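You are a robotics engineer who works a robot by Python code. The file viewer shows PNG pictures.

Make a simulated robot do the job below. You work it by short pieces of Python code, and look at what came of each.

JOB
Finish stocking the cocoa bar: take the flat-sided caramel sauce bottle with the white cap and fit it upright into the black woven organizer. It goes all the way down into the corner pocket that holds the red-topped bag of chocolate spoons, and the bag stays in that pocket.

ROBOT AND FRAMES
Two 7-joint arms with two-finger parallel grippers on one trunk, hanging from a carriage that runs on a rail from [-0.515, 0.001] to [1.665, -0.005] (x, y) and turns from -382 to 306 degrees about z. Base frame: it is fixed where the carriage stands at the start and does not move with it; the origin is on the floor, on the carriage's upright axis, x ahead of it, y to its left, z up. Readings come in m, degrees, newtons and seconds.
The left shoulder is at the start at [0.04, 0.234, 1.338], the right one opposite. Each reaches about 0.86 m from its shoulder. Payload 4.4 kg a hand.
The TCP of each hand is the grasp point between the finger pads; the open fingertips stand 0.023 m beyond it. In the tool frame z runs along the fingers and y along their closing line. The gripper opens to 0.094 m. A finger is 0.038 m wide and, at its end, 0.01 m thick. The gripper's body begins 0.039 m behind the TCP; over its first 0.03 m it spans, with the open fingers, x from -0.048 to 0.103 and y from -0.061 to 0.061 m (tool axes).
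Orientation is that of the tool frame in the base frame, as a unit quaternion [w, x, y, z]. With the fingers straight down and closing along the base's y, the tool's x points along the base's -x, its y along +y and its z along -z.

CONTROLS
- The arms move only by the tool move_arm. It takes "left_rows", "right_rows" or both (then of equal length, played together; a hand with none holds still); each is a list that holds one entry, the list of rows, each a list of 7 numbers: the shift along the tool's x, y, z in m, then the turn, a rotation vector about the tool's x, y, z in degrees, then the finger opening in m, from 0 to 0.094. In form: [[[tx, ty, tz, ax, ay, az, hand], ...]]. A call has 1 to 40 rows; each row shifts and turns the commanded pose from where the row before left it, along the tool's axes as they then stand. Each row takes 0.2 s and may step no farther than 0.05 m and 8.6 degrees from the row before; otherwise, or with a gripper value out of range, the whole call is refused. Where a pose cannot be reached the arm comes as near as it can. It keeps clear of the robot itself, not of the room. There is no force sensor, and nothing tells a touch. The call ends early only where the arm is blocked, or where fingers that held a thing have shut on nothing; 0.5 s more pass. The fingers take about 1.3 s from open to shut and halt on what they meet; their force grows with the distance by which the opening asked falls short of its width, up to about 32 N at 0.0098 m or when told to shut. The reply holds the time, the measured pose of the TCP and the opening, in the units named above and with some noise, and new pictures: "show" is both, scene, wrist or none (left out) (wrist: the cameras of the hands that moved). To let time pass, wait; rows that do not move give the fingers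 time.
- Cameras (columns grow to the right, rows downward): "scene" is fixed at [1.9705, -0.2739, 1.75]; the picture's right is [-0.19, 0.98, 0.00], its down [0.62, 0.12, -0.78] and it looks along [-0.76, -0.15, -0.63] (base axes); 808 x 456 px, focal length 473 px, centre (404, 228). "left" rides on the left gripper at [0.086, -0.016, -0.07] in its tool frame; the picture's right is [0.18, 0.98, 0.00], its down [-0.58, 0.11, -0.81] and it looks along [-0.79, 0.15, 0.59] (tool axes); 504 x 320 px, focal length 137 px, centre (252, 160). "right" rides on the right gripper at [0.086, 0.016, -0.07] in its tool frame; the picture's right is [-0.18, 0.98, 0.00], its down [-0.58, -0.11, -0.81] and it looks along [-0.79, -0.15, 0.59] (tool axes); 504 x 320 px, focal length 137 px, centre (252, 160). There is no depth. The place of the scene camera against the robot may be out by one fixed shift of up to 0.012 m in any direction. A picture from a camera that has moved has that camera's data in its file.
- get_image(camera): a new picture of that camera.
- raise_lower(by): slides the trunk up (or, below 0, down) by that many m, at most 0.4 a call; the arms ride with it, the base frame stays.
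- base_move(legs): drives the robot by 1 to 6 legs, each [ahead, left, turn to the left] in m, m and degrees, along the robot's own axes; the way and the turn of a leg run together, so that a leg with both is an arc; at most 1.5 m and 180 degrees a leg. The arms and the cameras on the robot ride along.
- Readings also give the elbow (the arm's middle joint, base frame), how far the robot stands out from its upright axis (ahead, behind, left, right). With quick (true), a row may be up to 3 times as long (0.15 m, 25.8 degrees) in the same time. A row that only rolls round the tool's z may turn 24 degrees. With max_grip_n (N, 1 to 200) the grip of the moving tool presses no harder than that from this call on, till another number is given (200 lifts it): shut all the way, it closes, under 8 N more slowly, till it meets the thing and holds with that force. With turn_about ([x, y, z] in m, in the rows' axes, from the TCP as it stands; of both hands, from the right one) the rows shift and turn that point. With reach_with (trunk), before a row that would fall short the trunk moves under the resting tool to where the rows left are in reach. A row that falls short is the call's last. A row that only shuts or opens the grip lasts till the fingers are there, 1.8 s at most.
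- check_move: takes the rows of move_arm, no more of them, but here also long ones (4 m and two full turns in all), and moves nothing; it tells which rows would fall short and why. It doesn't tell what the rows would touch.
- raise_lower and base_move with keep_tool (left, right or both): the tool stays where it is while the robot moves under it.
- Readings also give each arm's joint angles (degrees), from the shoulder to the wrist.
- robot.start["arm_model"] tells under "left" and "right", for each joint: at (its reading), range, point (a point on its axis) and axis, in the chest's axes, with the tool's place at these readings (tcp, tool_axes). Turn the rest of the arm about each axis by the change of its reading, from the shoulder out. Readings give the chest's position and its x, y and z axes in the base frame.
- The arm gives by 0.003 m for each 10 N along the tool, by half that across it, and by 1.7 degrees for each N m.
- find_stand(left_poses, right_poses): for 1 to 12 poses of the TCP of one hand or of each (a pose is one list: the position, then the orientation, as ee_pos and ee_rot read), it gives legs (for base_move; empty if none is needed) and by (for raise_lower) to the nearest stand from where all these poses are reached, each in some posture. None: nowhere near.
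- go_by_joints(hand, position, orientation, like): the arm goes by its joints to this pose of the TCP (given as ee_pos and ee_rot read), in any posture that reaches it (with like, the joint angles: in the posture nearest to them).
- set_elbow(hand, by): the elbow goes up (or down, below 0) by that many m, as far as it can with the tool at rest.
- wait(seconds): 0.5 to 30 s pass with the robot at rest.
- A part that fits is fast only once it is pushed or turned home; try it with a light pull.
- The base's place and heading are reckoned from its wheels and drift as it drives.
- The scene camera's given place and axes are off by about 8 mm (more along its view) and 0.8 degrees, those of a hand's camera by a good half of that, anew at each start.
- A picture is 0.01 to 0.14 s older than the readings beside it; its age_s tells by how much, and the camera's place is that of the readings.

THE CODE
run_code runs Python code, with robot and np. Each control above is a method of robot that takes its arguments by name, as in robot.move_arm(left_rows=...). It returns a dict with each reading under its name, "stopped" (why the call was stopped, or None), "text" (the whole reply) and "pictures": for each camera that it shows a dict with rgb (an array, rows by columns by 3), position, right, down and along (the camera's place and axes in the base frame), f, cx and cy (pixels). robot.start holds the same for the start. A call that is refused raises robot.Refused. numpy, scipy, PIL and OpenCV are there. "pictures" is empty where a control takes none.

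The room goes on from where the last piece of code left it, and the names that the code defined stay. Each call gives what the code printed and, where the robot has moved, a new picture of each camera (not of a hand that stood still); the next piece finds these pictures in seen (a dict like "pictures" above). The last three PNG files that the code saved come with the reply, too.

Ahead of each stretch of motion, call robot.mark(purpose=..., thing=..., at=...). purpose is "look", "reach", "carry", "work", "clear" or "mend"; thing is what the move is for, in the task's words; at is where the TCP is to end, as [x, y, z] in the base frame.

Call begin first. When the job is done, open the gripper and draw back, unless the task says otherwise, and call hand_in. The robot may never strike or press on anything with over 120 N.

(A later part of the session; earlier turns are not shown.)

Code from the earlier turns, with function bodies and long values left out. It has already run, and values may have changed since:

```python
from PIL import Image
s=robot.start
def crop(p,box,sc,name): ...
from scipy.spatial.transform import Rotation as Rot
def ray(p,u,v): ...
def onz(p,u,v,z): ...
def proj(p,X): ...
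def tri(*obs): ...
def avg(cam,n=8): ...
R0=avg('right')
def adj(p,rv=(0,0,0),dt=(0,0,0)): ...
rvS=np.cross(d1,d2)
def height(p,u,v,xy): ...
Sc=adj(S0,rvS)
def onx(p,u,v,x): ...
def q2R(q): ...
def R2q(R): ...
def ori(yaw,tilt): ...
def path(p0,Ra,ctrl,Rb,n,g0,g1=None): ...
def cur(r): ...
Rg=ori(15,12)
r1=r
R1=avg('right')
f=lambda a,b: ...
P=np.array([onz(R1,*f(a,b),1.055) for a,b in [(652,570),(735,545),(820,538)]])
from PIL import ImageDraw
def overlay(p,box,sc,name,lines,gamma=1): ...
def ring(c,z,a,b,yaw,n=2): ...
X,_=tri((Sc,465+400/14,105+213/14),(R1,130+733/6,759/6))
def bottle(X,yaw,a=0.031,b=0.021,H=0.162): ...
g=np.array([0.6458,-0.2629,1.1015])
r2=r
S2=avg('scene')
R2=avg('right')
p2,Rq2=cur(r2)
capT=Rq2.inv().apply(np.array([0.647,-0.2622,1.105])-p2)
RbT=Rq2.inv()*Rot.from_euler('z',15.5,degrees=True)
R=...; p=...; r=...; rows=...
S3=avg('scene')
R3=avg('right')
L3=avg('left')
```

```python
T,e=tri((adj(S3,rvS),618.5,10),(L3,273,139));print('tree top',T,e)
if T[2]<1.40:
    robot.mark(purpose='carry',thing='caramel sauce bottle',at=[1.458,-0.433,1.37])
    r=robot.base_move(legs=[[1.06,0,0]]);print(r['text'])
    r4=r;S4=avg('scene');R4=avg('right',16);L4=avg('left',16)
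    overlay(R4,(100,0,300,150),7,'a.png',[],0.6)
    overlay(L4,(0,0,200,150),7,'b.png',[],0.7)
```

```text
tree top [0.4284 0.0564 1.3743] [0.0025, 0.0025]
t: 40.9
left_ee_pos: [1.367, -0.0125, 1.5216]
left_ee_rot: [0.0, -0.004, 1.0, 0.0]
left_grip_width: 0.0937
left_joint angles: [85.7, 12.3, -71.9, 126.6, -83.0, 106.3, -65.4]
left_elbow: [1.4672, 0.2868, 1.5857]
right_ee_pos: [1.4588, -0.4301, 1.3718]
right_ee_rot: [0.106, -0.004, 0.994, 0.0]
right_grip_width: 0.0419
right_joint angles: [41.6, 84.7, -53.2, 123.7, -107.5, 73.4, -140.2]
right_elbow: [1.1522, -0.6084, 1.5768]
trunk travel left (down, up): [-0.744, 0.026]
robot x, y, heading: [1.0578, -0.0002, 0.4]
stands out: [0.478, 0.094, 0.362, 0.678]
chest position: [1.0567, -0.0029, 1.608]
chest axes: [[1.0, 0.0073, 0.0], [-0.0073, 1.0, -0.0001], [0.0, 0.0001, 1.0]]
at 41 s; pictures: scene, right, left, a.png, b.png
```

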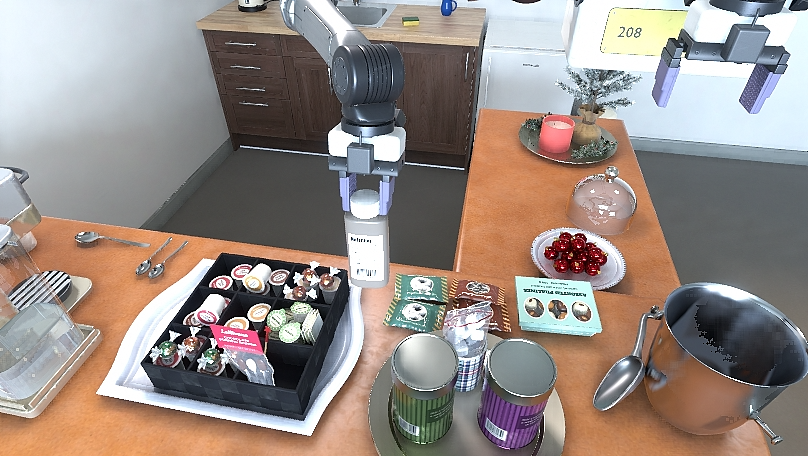

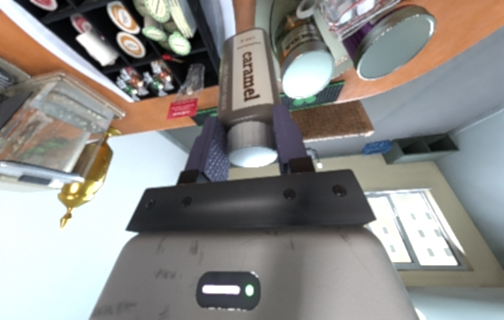

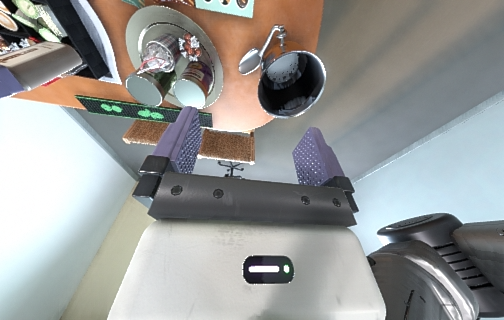

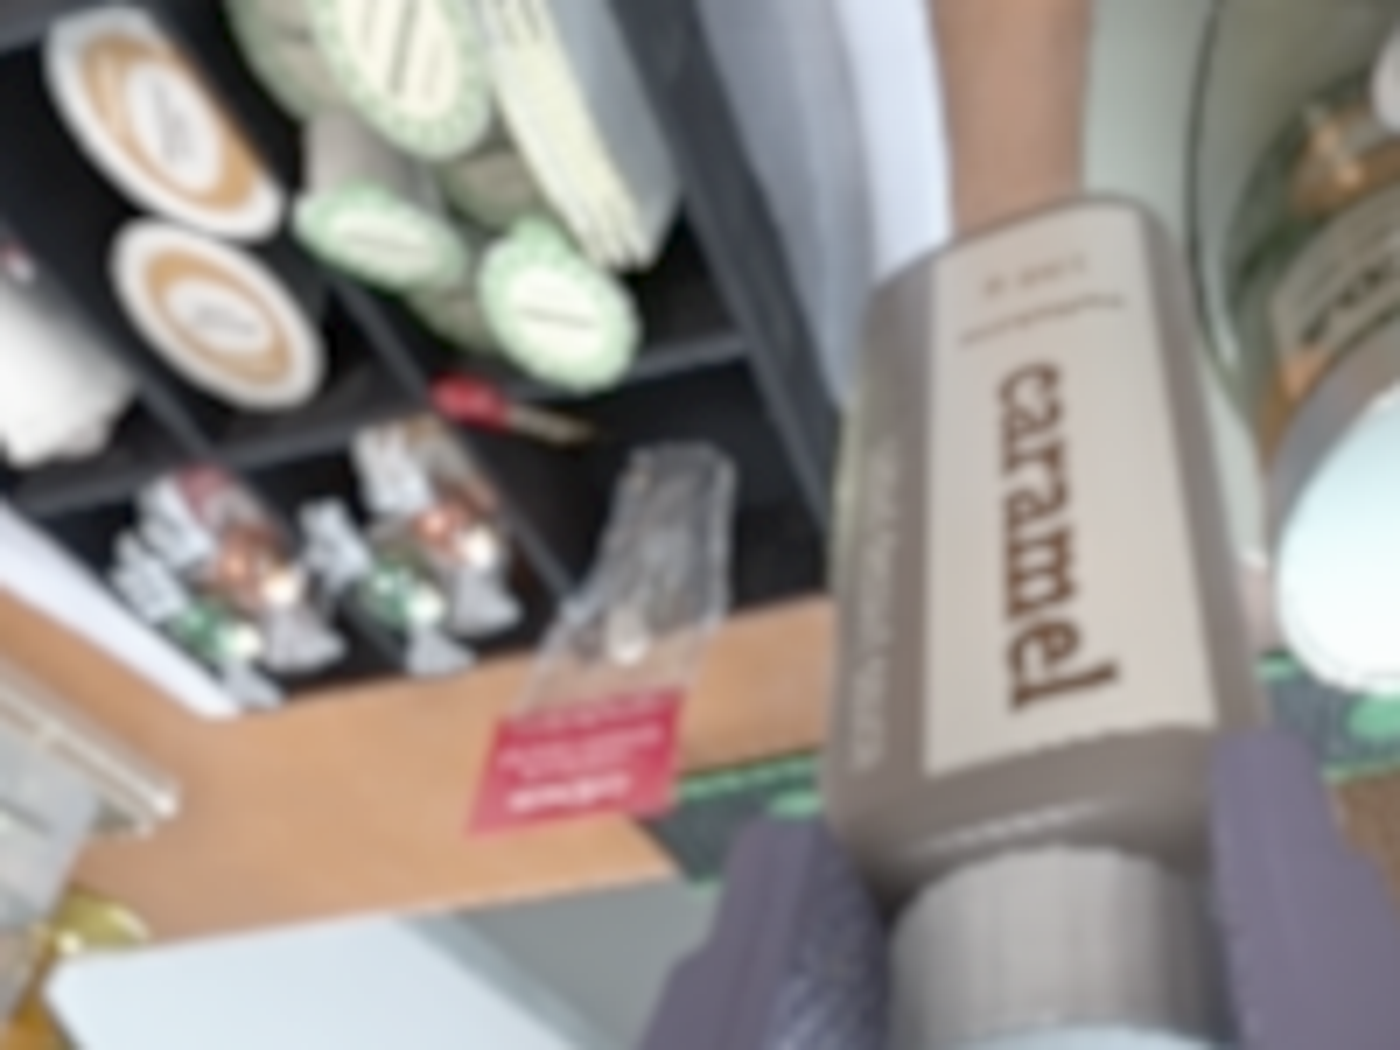

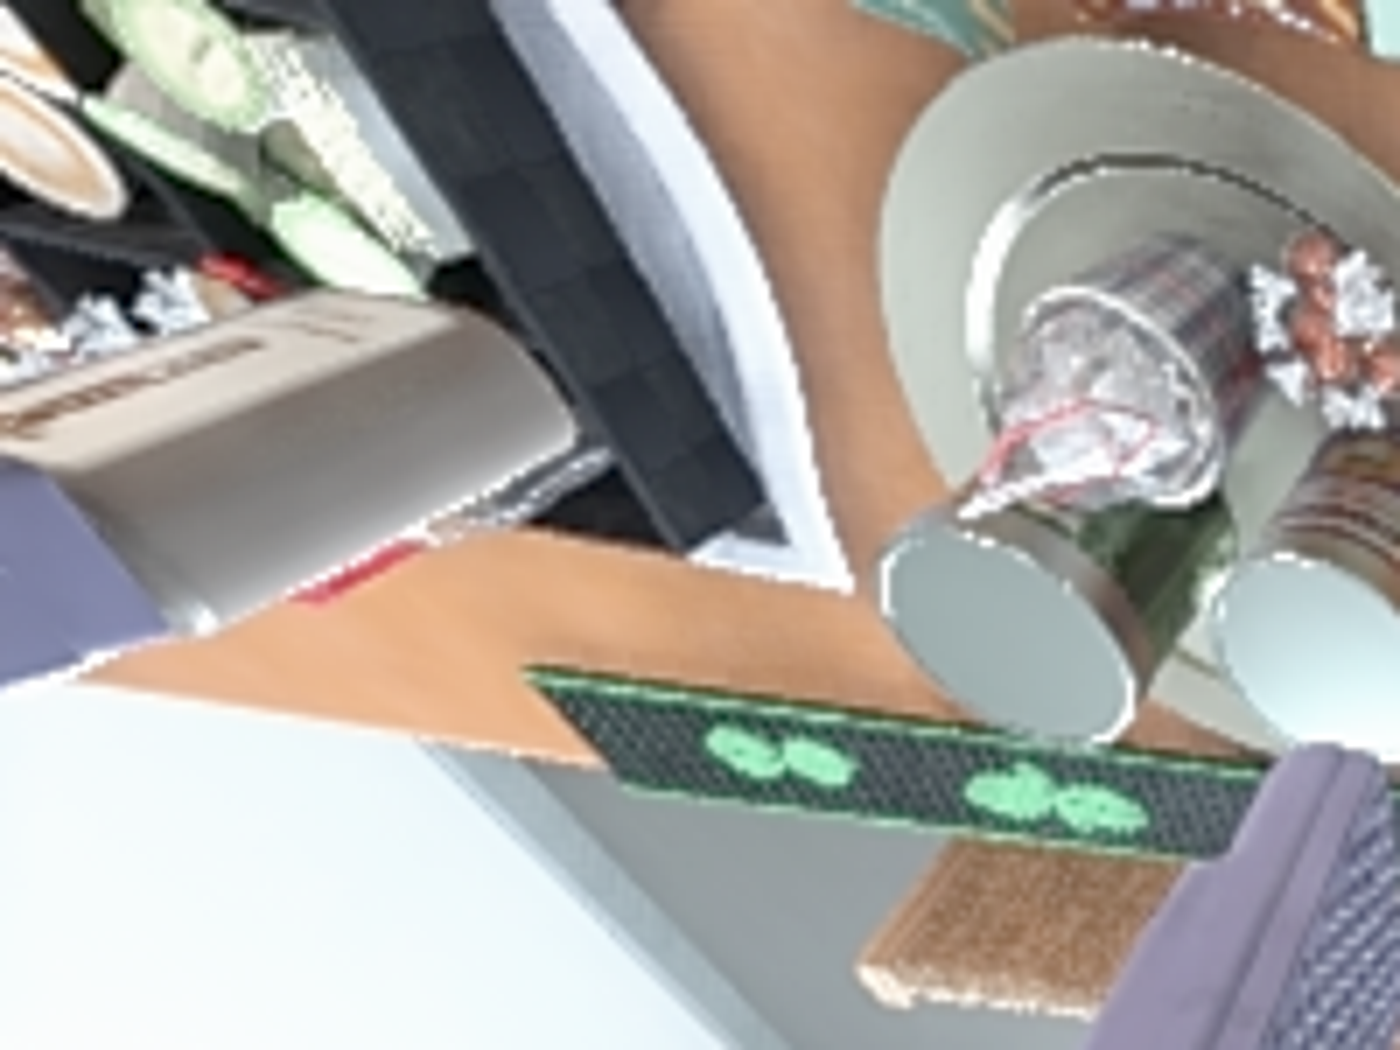

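```python
R4=avg('right',32);S4=avg('scene',24)
overlay(R4,(150,30,230,125),14,'a.png',[],0.5)
overlay(S4,(320,160,420,300),9,'b.png',[],1.3)
overlay(S4,(640,20,800,130),8,'c.png',[],1)
```

```text
at 41 s; pictures: a.png, b.png, c.png
```

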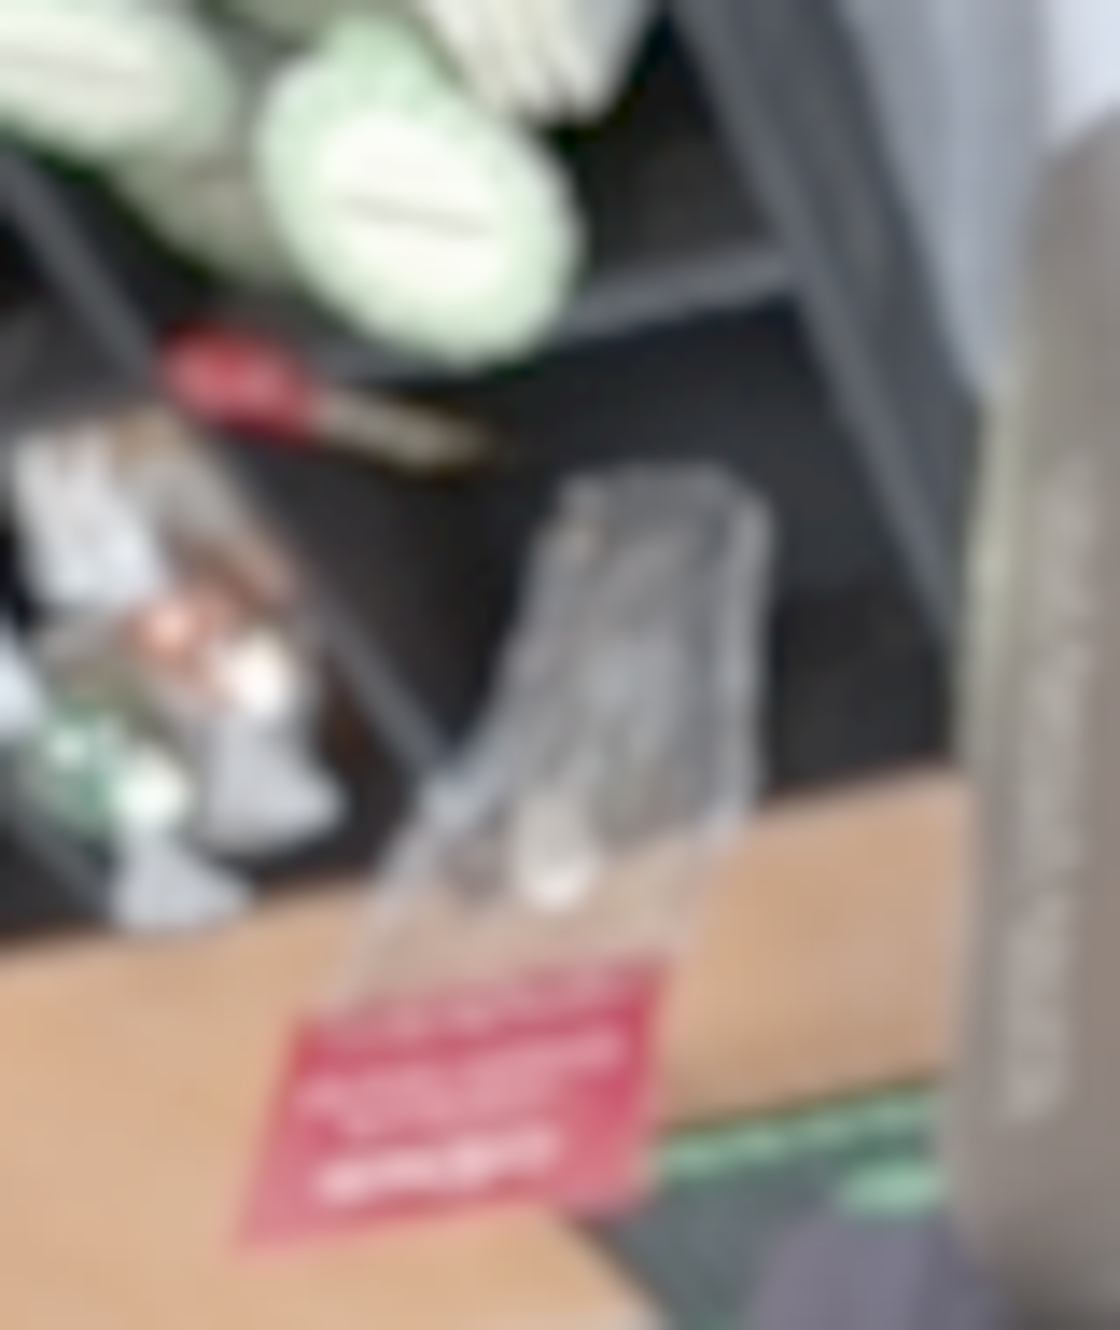

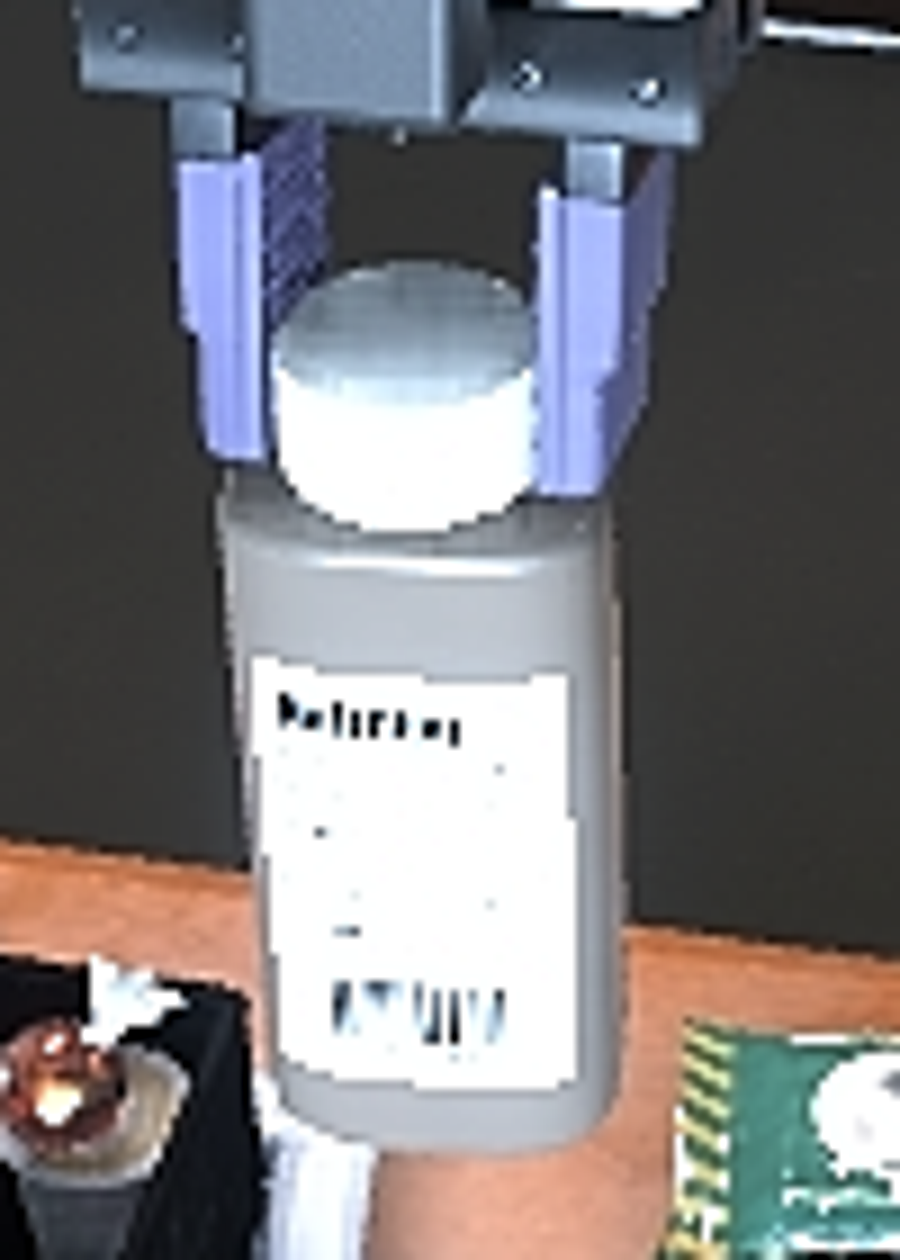

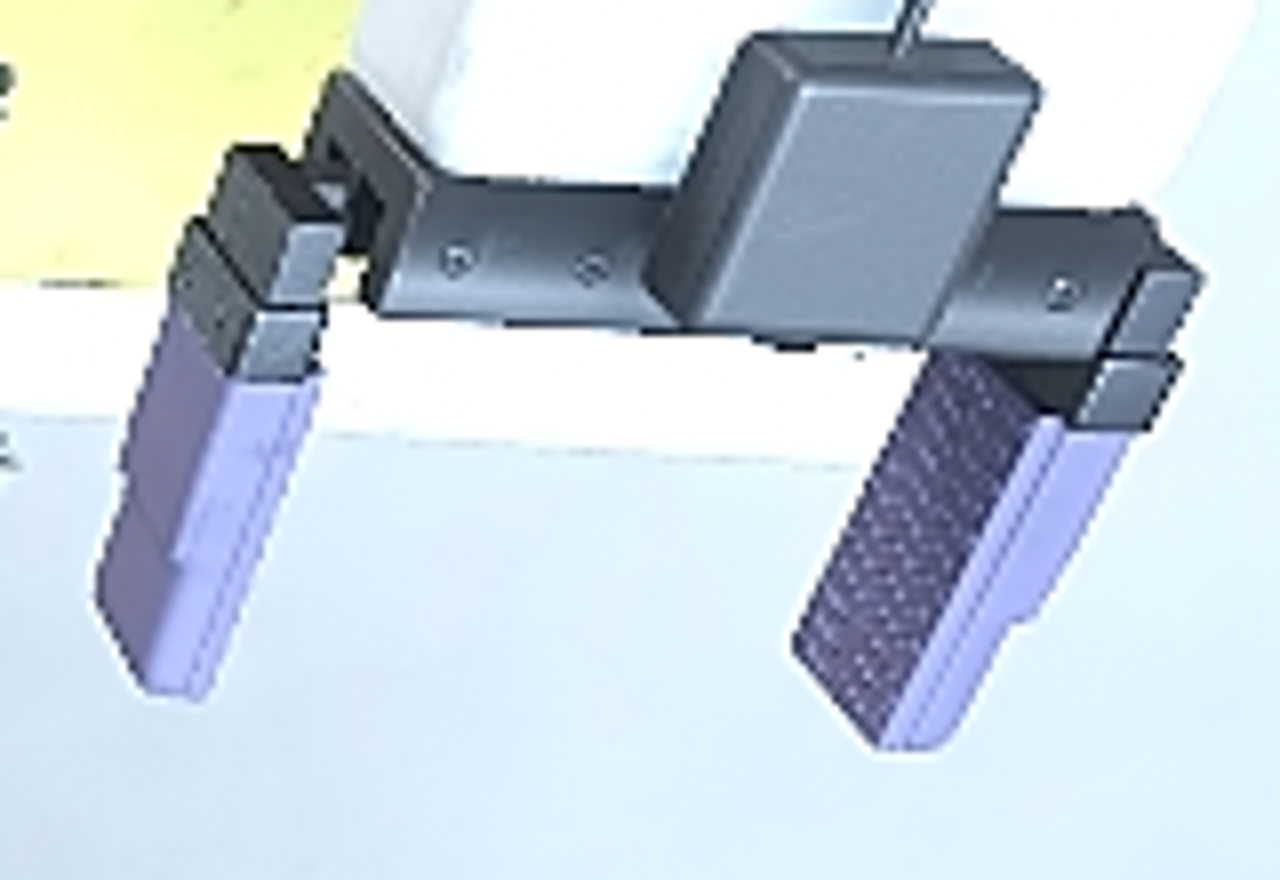

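```python
from scipy.optimize import least_squares
p4,Rq4=cur(r4);pl,Rl=np.array(r4['left_ee_pos']),q2R(r4['left_ee_rot'])
sc8=lambda a,b:(195+a/8,300+b/8); r14=lambda a,b:(150+a/14,30+b/14); r7=lambda a,b:(100+a/7,b/7); l7=lambda a,b:(a/7,b/7)
known=[(p4+Rq4.apply(capT),(320+408/9,160+333/9)),
(pl+Rl.apply([-.019,-.047,.023]),(640+205/8,20+700/8)),(pl+Rl.apply([-.019,.047,.023]),(640+878/8,20+750/8)),(pl+Rl.apply([.019,.047,.023]),(640+790/8,20+648/8)),
(p4+Rq4.apply([-.019,-.021,.023]),(320+268/9,160+460/9)),(p4+Rq4.apply([-.019,.021,.023]),(320+538/9,160+495/9))]
far=[(np.array([0.647,-0.2622,1.105]),(493.6,120.2)),(np.array(s['right_ee_pos'])+[0.019,0,-0.023],(465.2,68.1)),(np.array(s['left_ee_pos'])+[0.019,-0.052,-0.023],(562.9,45.7))]
M={'hTL':dict(S=(209.6,324.1),R=r14(232,1255)),'hTR':dict(S=(256.9,331.5),R=r14(638,1205),L=l7(317,603)),
'hBR':dict(S=(263.5,354.4),R=r14(675,955),L=l7(432,543)),'hBL':dict(S=(219,347.5),R=r14(292,1018)),
'pockRR':dict(S=sc8(945,376),R=r14(790,272)),'cream':dict(S=sc8(758,263),R=r14(415,212),L=l7(345,255)),
'k1':dict(S=sc8(513,100),R=r7(165,125)),'k2':dict(S=sc8(325,212),R=r7(218,318)),'cream2':dict(S=sc8(648,162),R=r7(380,238)),
'orgFRtop':dict(S=sc8(818,738),L=l7(685,555)),'orgFRbot':dict(S=sc8(868,965),L=l7(790,545)),'tray':dict(S=(120+958/5,240+980/5),L=l7(853,590)),
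'tin':dict(S=(424.5,361.5),L=l7(1010,640),R=(307,75)),'picktop':dict(S=sc8(580,228),R=r14(205,372),L=l7(215,265)),'pickmid':dict(S=sc8(571,335),R=r14(315,410))}
names=list(M);base=dict(S=S4,R=R4,L=L4)
def cams(x): return {k:adj(base[k],x[6*i:6*i+3],x[6*i+3:6*i+6]) for i,k in enumerate('SRL')}
def res(x):
    C=cams(x);o=[x[0:3]/np.radians(0.8),x[3:6]/0.012,x[6:9]/np.radians(.35),x[9:12]/0.002,x[12:15]/np.radians(.4),x[15:18]/0.003]
    o+=[(proj(C['S'],X)-uv)/1.0 for X,uv in known]+[(proj(C['S'],X)-uv)/2.5 for X,uv in far]
    for i,n in enumerate(names):
        for k,uv in M[n].items(): o.append((proj(C[k],x[18+3*i:21+3*i])-uv)/0.6)
    return np.concatenate(o)
x0=np.r_[np.zeros(18),np.concatenate([tri(*[(base[k],*uv) for k,uv in M[n].items()])[0] for n in names])]
sol=least_squares(res,x0,loss='soft_l1');x=sol.x;C=cams(x);xb=x.copy()
print(sol.cost);print([(np.degrees(x[6*i:6*i+3]).round(2),x[6*i+3:6*i+6].round(4)) for i in range(3)])
print([(proj(C['S'],X)-uv).round(1) for X,uv in known+far])
PT={n:x[18+3*i:21+3*i] for i,n in enumerate(names)}
for n in names: print(n,PT[n].round(4),[(k,(proj(C[k],PT[n])-uv).round(1)) for k,uv in M[n].items()])
zt=PT['orgFRtop'][2];zd=PT['pockRR'][2]
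print('rim S',[onz(C['S'],*sc8(a,b),z).round(4) for a,b,z in [(305,632,zd),(802,718,zt),(945,378,zt),(600,330,zd)]])
print('floor',onx(C['S'],*sc8(850,528),PT['pockRR'][0]+0.002))
for z in [0.99,1.0]:
    print('bag base',z,[onz(C['R'],*r14(a,b),z).round(4) for a,b in [(560,490),(620,468),(720,465),(770,510),(520,455),(850,590)]])
```

```text
13.784763287667188
[(array([-0.24, -0.45,  0.15]), array([0.0147, 0.0013, 0.0058])), (array([ 0.01, -0.03, -0.31]), array([ 0.0015, -0.0008, -0.001 ])), (array([-0.1 , -0.01,  0.12]), array([-0.0013,  0.0003,  0.0007]))]
[array([ 1. , -4.2]), array([1.2, 0.4]), array([-0.2, -0. ]), array([-0.3, -0.4]), array([-0.5,  1.2]), array([-1.3,  0.5]), array([-0.3, -0.8]), array([-0. ,  1.2]), array([0.3, 1.1])]
hTL [ 1.5847 -0.6561  1.1863] [('S', array([0.1, 0.1])), ('R', array([-0.3,  0.2]))]
hTR [ 1.5853 -0.5785  1.1878] [('S', array([-0.1,  0. ])), ('R', array([ 0.3, -0.6])), ('L', array([-0.3,  0.5]))]
hBR [ 1.5855 -0.5795  1.1306] [('S', array([0.1, 0.2])), ('R', array([ 0.3, -0.2])), ('L', array([-0.7,  0.2]))]
hBL [ 1.585  -0.6565  1.129 ] [('S', array([-0.1, -0.1])), ('R', array([ 0.2, -0.1]))]
pockRR [ 1.517  -0.5295  1.072 ] [('S', array([0., 0.])), ('R', array([-0.,  0.]))]
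cream [ 1.4975 -0.5798  1.0745] [('S', array([0.1, 0.1])), ('R', array([-0.1, -0. ])), ('L', array([-0.2,  0.1]))]
k1 [ 1.4458 -0.6668  1.0516] [('S', array([0.1, 0.1])), ('R', array([-0.1,  0.1]))]
k2 [ 1.4862 -0.6956  1.0519] [('S', array([0.1, 0.1])), ('R', array([-0.2,  0.1]))]
cream2 [ 1.4722 -0.6177  1.0713] [('S', array([-0.1, -0. ])), ('R', array([ 0.1, -0.1]))]
orgFRtop [ 1.6051 -0.5253  1.0715] [('S', array([-0.1, -0.1])), ('L', array([ 0.1, -0. ]))]
orgFRbot [ 1.622  -0.5165  1.0167] [('S', array([-0., -0.])), ('L', array([ 0.1, -0. ]))]
tray [ 1.6433 -0.4953  1.0149] [('S', array([-0.2, -0.1])), ('L', array([ 0.5, -0. ]))]
tin [ 1.5647 -0.3258  1.151 ] [('S', array([ 0.4, -0. ])), ('L', array([ 0.1, -1.3])), ('R', array([-0.5,  0.5]))]
picktop [ 1.5046 -0.6174  1.0881] [('S', array([-0.4, -0.4])), ('R', array([ 0.1, -0.1])), ('L', array([ 0.4, -0.2]))]
pickmid [ 1.5208 -0.6154  1.0703] [('S', array([-0., -0.])), ('R', array([ 0., -0.]))]
rim S [array([ 1.6023, -0.6377,  1.072 ]), array([ 1.6016, -0.53  ,  1.0715]), array([ 1.5172, -0.5295,  1.0715]), array([ 1.5195, -0.6088,  1.072 ])]
floor [ 1.51895989 -0.56002611  1.01013465]
bag base 0.99 [array([ 1.5811, -0.6227,  0.99  ]), array([ 1.5796, -0.6081,  0.99  ]), array([ 1.5832, -0.5875,  0.99  ]), array([ 1.5937, -0.5817,  0.99  ]), array([ 1.5732, -0.6268,  0.99  ]), array([ 1.6131, -0.5727,  0.99  ])]
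bag base 1.0 [array([ 1.576 , -0.6179,  1.    ]), array([ 1.5746, -0.6035,  1.    ]), array([ 1.5781, -0.5834,  1.    ]), array([ 1.5883, -0.5778,  1.    ]), array([ 1.5683, -0.6218,  1.    ]), array([ 1.6073, -0.569 ,  1.    ])]
at 41 s; pictures: none, as the robot has not moved
```

```python
known=known[1:];far=far[1:]
sol=least_squares(res,xb,loss='soft_l1');x=sol.x;C=cams(x);xb=x.copy()
print(sol.cost);print([(np.degrees(x[6*i:6*i+3]).round(2),x[6*i+3:6*i+6].round(4)) for i in range(3)])
print([(proj(C['S'],X)-uv).round(1) for X,uv in known+far])
PT={n:x[18+3*i:21+3*i] for i,n in enumerate(names)}
for n in names: print(n,PT[n].round(4))
Xc,e=tri((C['S'],320+408/9,160+333/9),(C['R'],252.6,157.6));print('cap',Xc,e,Xc-p4)
def bottle2(X,Rb,a=0.031,b=0.02,H=0.162,rc=0.0215):
    o=np.zeros(3)
    L=[(ring(o,0,rc,rc,0),'red'),(ring(o,-.022,rc,rc,0),'red'),(ring(o,-.034,a,b,0,3.2),'lime'),(ring(o,-H,a,b,0,3.2),'lime')]
    return [(Rb.apply(P)+X,c) for P,c in L]
Rb=Rq4*RbT;print(Rb.as_euler('xyz',degrees=True))
B=bottle2(Xc,Rb)
overlay(C['S'],(320,160,420,300),9,'a.png',B,1.2)
overlay(C['R'],(200,15,310,180),8,'b.png',B,.8)
overlay(C['L'],(0,20,110,110),11,'c.png',B,.8)
```

```text
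9.469468387508856
[(array([-0.16, -0.47,  0.15]), array([0.0158, 0.0003, 0.0061])), (array([ 0.04, -0.03, -0.33]), array([ 0.0018, -0.0009, -0.0014])), (array([-0.06, -0.02,  0.13]), array([-0.0012,  0.0003,  0.0006]))]
[array([1.4, 0.3]), array([-0.2, -0. ]), array([-0.3, -0.4]), array([-0. ,  0.6]), array([-0.8, -0.1]), array([0.1, 0.9]), array([0.4, 0.9])]
hTL [ 1.5856 -0.6567  1.1852]
hTR [ 1.5861 -0.5791  1.1867]
hBR [ 1.5863 -0.58    1.1294]
hBL [ 1.5859 -0.6571  1.1277]
pockRR [ 1.5177 -0.5298  1.0706]
cream [ 1.4982 -0.5802  1.073 ]
k1 [ 1.4463 -0.6674  1.0499]
k2 [ 1.4868 -0.6963  1.0502]
cream2 [ 1.4728 -0.6182  1.0697]
orgFRtop [ 1.6059 -0.5256  1.0703]
orgFRbot [ 1.6229 -0.5168  1.0153]
tray [ 1.6442 -0.4955  1.0135]
tin [ 1.5654 -0.3259  1.1502]
picktop [ 1.5053 -0.6179  1.0867]
pickmid [ 1.5215 -0.6159  1.0688]
cap [ 1.4667 -0.4308  1.3699] [0.0008, 0.0008] [ 0.0079 -0.0007 -0.0019]
[-0.19859455 -0.22559805  0.80459459]
at 41 s; pictures: a.png, b.png, c.png
```

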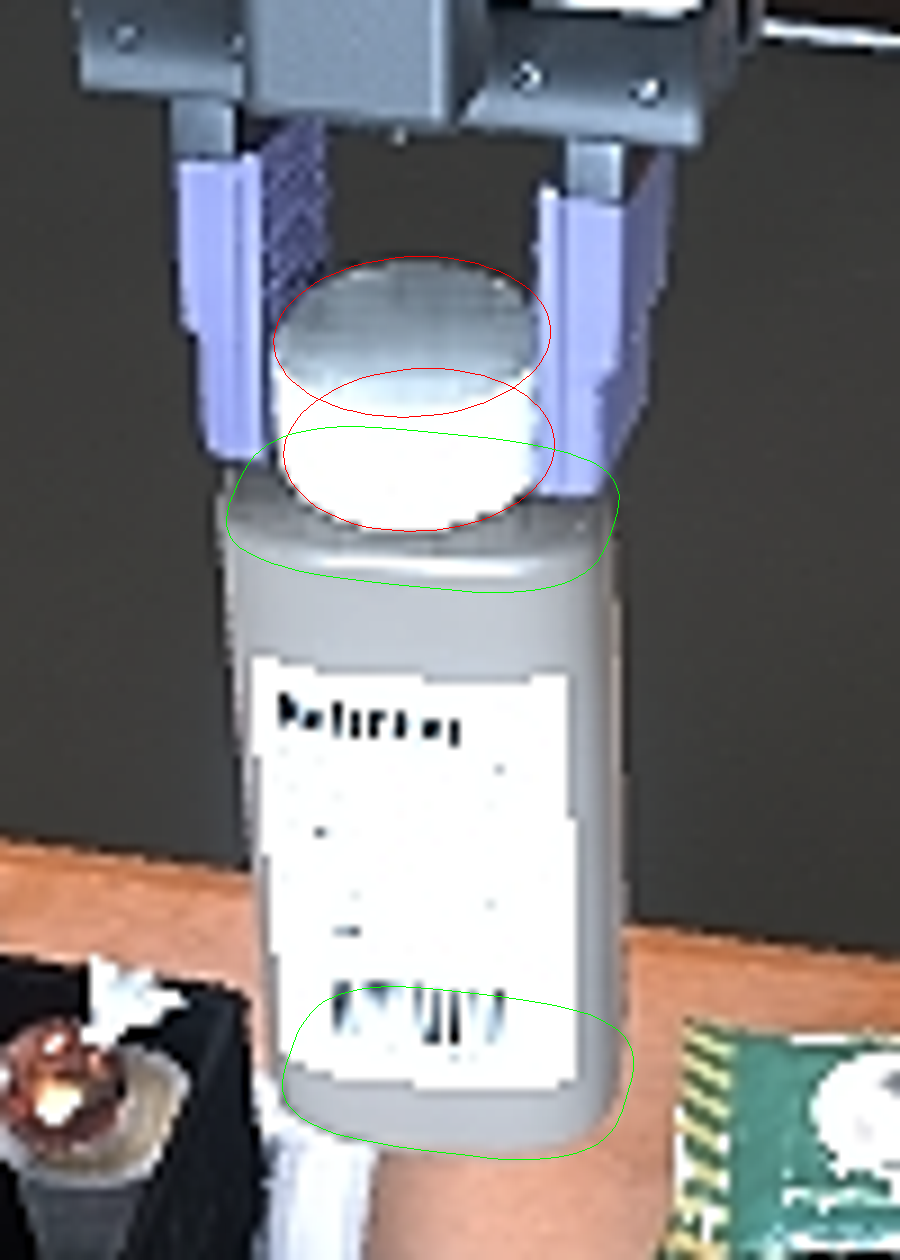

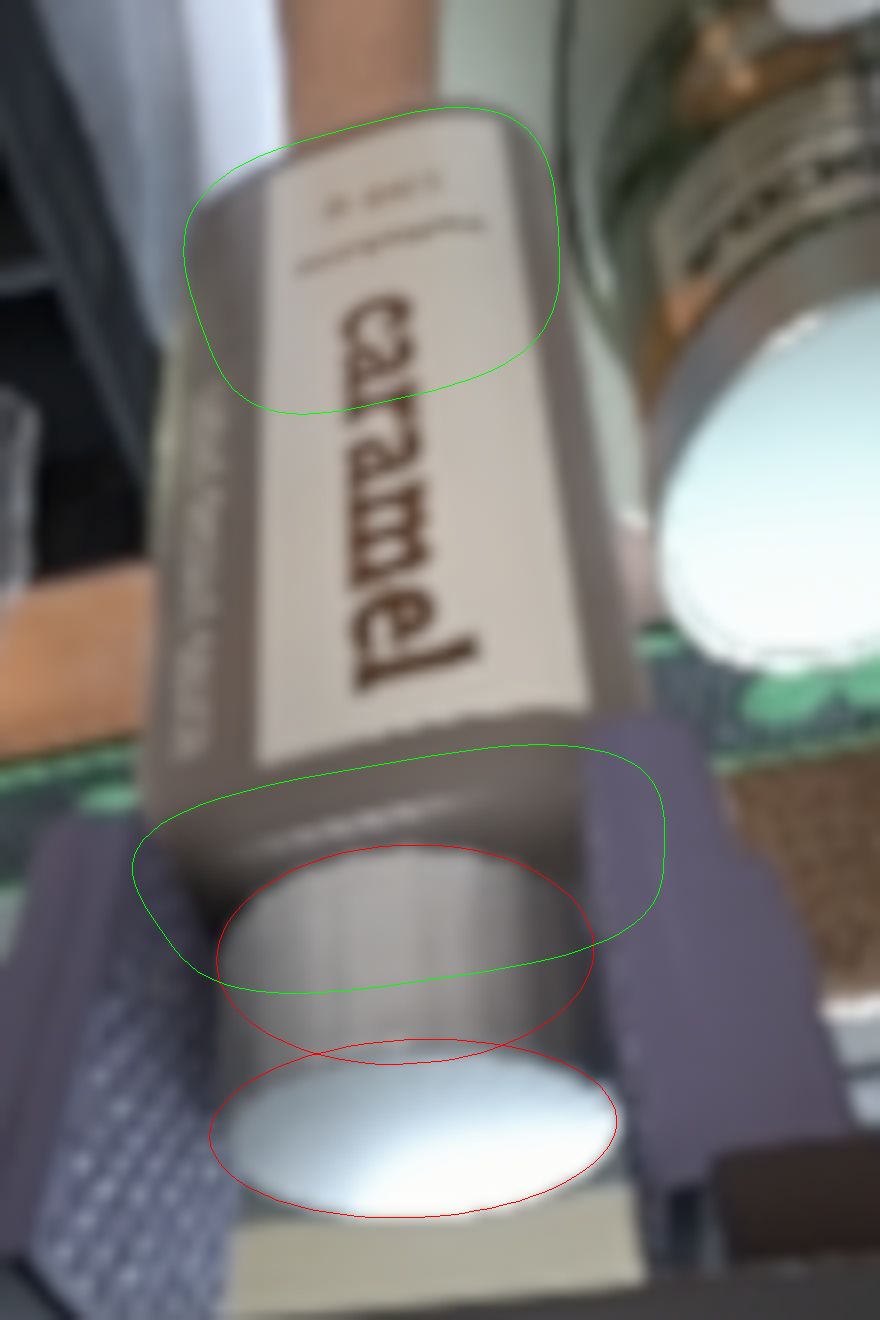

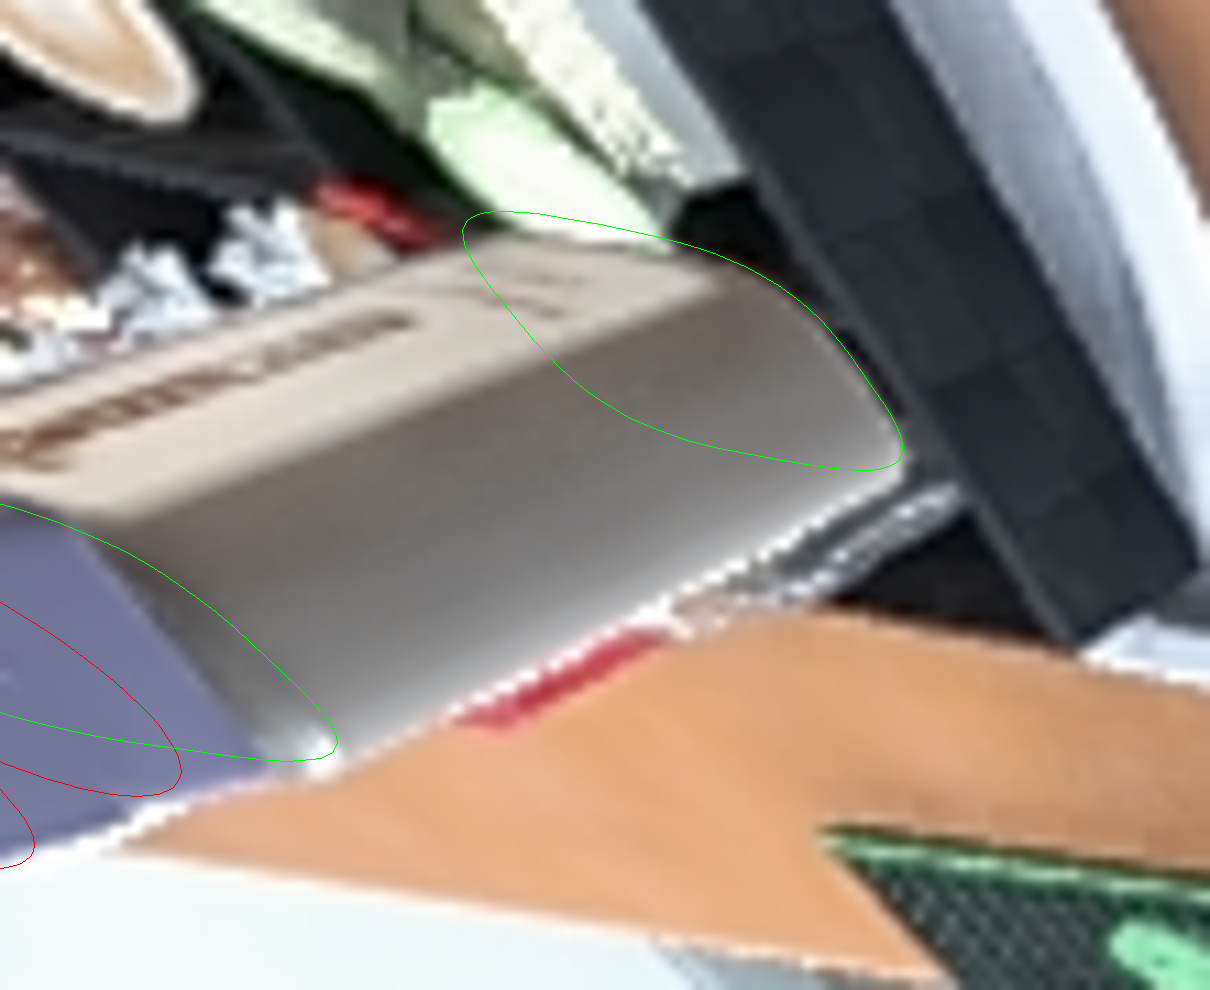

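```python
cs=np.array([onz(C['S'],120+a/5,240+b/5,1.0705) for a,b in [(105,615),(885,762),(1138,150),(508,65)]]);print(cs.round(4))
capT=Rq4.inv().apply(Xc+[0.0003,-0.0006,0]-p4)
Rp=ori(-0.3,11.8);print((Rp*RbT).as_euler('xyz',degrees=True))
H=0.160
def tcp_for(bx,by,bz): return np.array([bx,by,bz+H])-Rp.apply(capT)
hov=tcp_for(1.5445,-0.568,1.098);fin=tcp_for(1.545,-0.568,1.008);print(hov,fin)
rows=path(p4,Rq4,[[hov[0]-0.005,hov[1]+0.005,1.35],hov],Rp,11,0.0)
c=robot.check_move(right_rows=[rows+path(hov,Rp,[fin-[0,0,0.02]],Rp,6,0.0)]);print(c['text'])
if 'every row' in c['text']:
    robot.mark(purpose='carry',thing='caramel sauce bottle',at=fin.tolist())
    r=robot.move_arm(right_rows=[rows]);print(r['text'])
def look(r,n=16):
    S=adj(avg('scene',n),xb[0:3],xb[3:6]);Rr=adj(avg('right',n),xb[6:9],xb[9:12]);L=adj(avg('left',n),xb[12:15],xb[15:18])
    p,R=cur(r);X=p+R.apply(capT);Rb=R*RbT
    print('bottom',(X+Rb.apply([0,0,-H])).round(4),Rb.as_euler('xyz',degrees=True).round(2))
    B=bottle2(X,Rb,H=H)
    B+=[(np.array([[1.520,-0.530,1.0705],[1.602,-0.530,1.0705],[1.602,-0.636,1.0705],[1.520,-0.636,1.0705],[1.520,-0.530,1.0705]]),'yellow')]
    return S,Rr,L,B
r5=r;S5,R5,L5,B=look(r5)
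overlay(S5,(195,240,355,435),6.5,'a.png',B,.6)
overlay(R5,(170,0,320,170),8,'b.png',B,.6)
overlay(L5,(0,20,120,110),11,'c.png',B,.7)
```

```text
[[ 1.604  -0.8068  1.0705]
 [ 1.6065 -0.5257  1.0705]
 [ 1.321  -0.5247  1.0705]
 [ 1.3215 -0.8063  1.0705]]
[-0.14770015  0.14792246  0.04845584]
[ 1.53633043 -0.56659361  1.25995455] [ 1.53683043 -0.56659361  1.16995455]
every row is in reach
t: 43.8
left_ee_pos: [1.3669, -0.0124, 1.5215]
left_ee_rot: [0.0, -0.004, 1.0, 0.0]
left_grip_width: 0.0937
left_joint angles: [85.7, 12.3, -71.9, 126.6, -83.0, 106.3, -65.4]
left_elbow: [1.4672, 0.2868, 1.5857]
right_ee_pos: [1.5357, -0.567, 1.258]
right_ee_rot: [0.103, 0.005, 0.995, 0.0]
right_grip_width: 0.0419
right_joint angles: [37.5, 74.1, -54.9, 86.0, -104.2, 61.7, -168.8]
right_elbow: [1.1921, -0.5909, 1.5175]
right joints allow a turn about the tool's z of: [340.0, 0.0]
trunk travel left (down, up): [-0.744, 0.026]
robot x, y, heading: [1.0578, -0.0002, 0.4]
stands out: [0.513, 0.094, 0.362, 0.654]
chest position: [1.0566, -0.0027, 1.608]
chest axes: [[1.0, 0.0073, -0.0002], [-0.0073, 1.0, 0.0001], [0.0002, -0.0001, 1.0]]
bottom [ 1.5435 -0.5687  1.096 ] [-0.09  0.13 -0.22]
at 44 s; pictures: scene, right, a.png, b.png, c.png
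```

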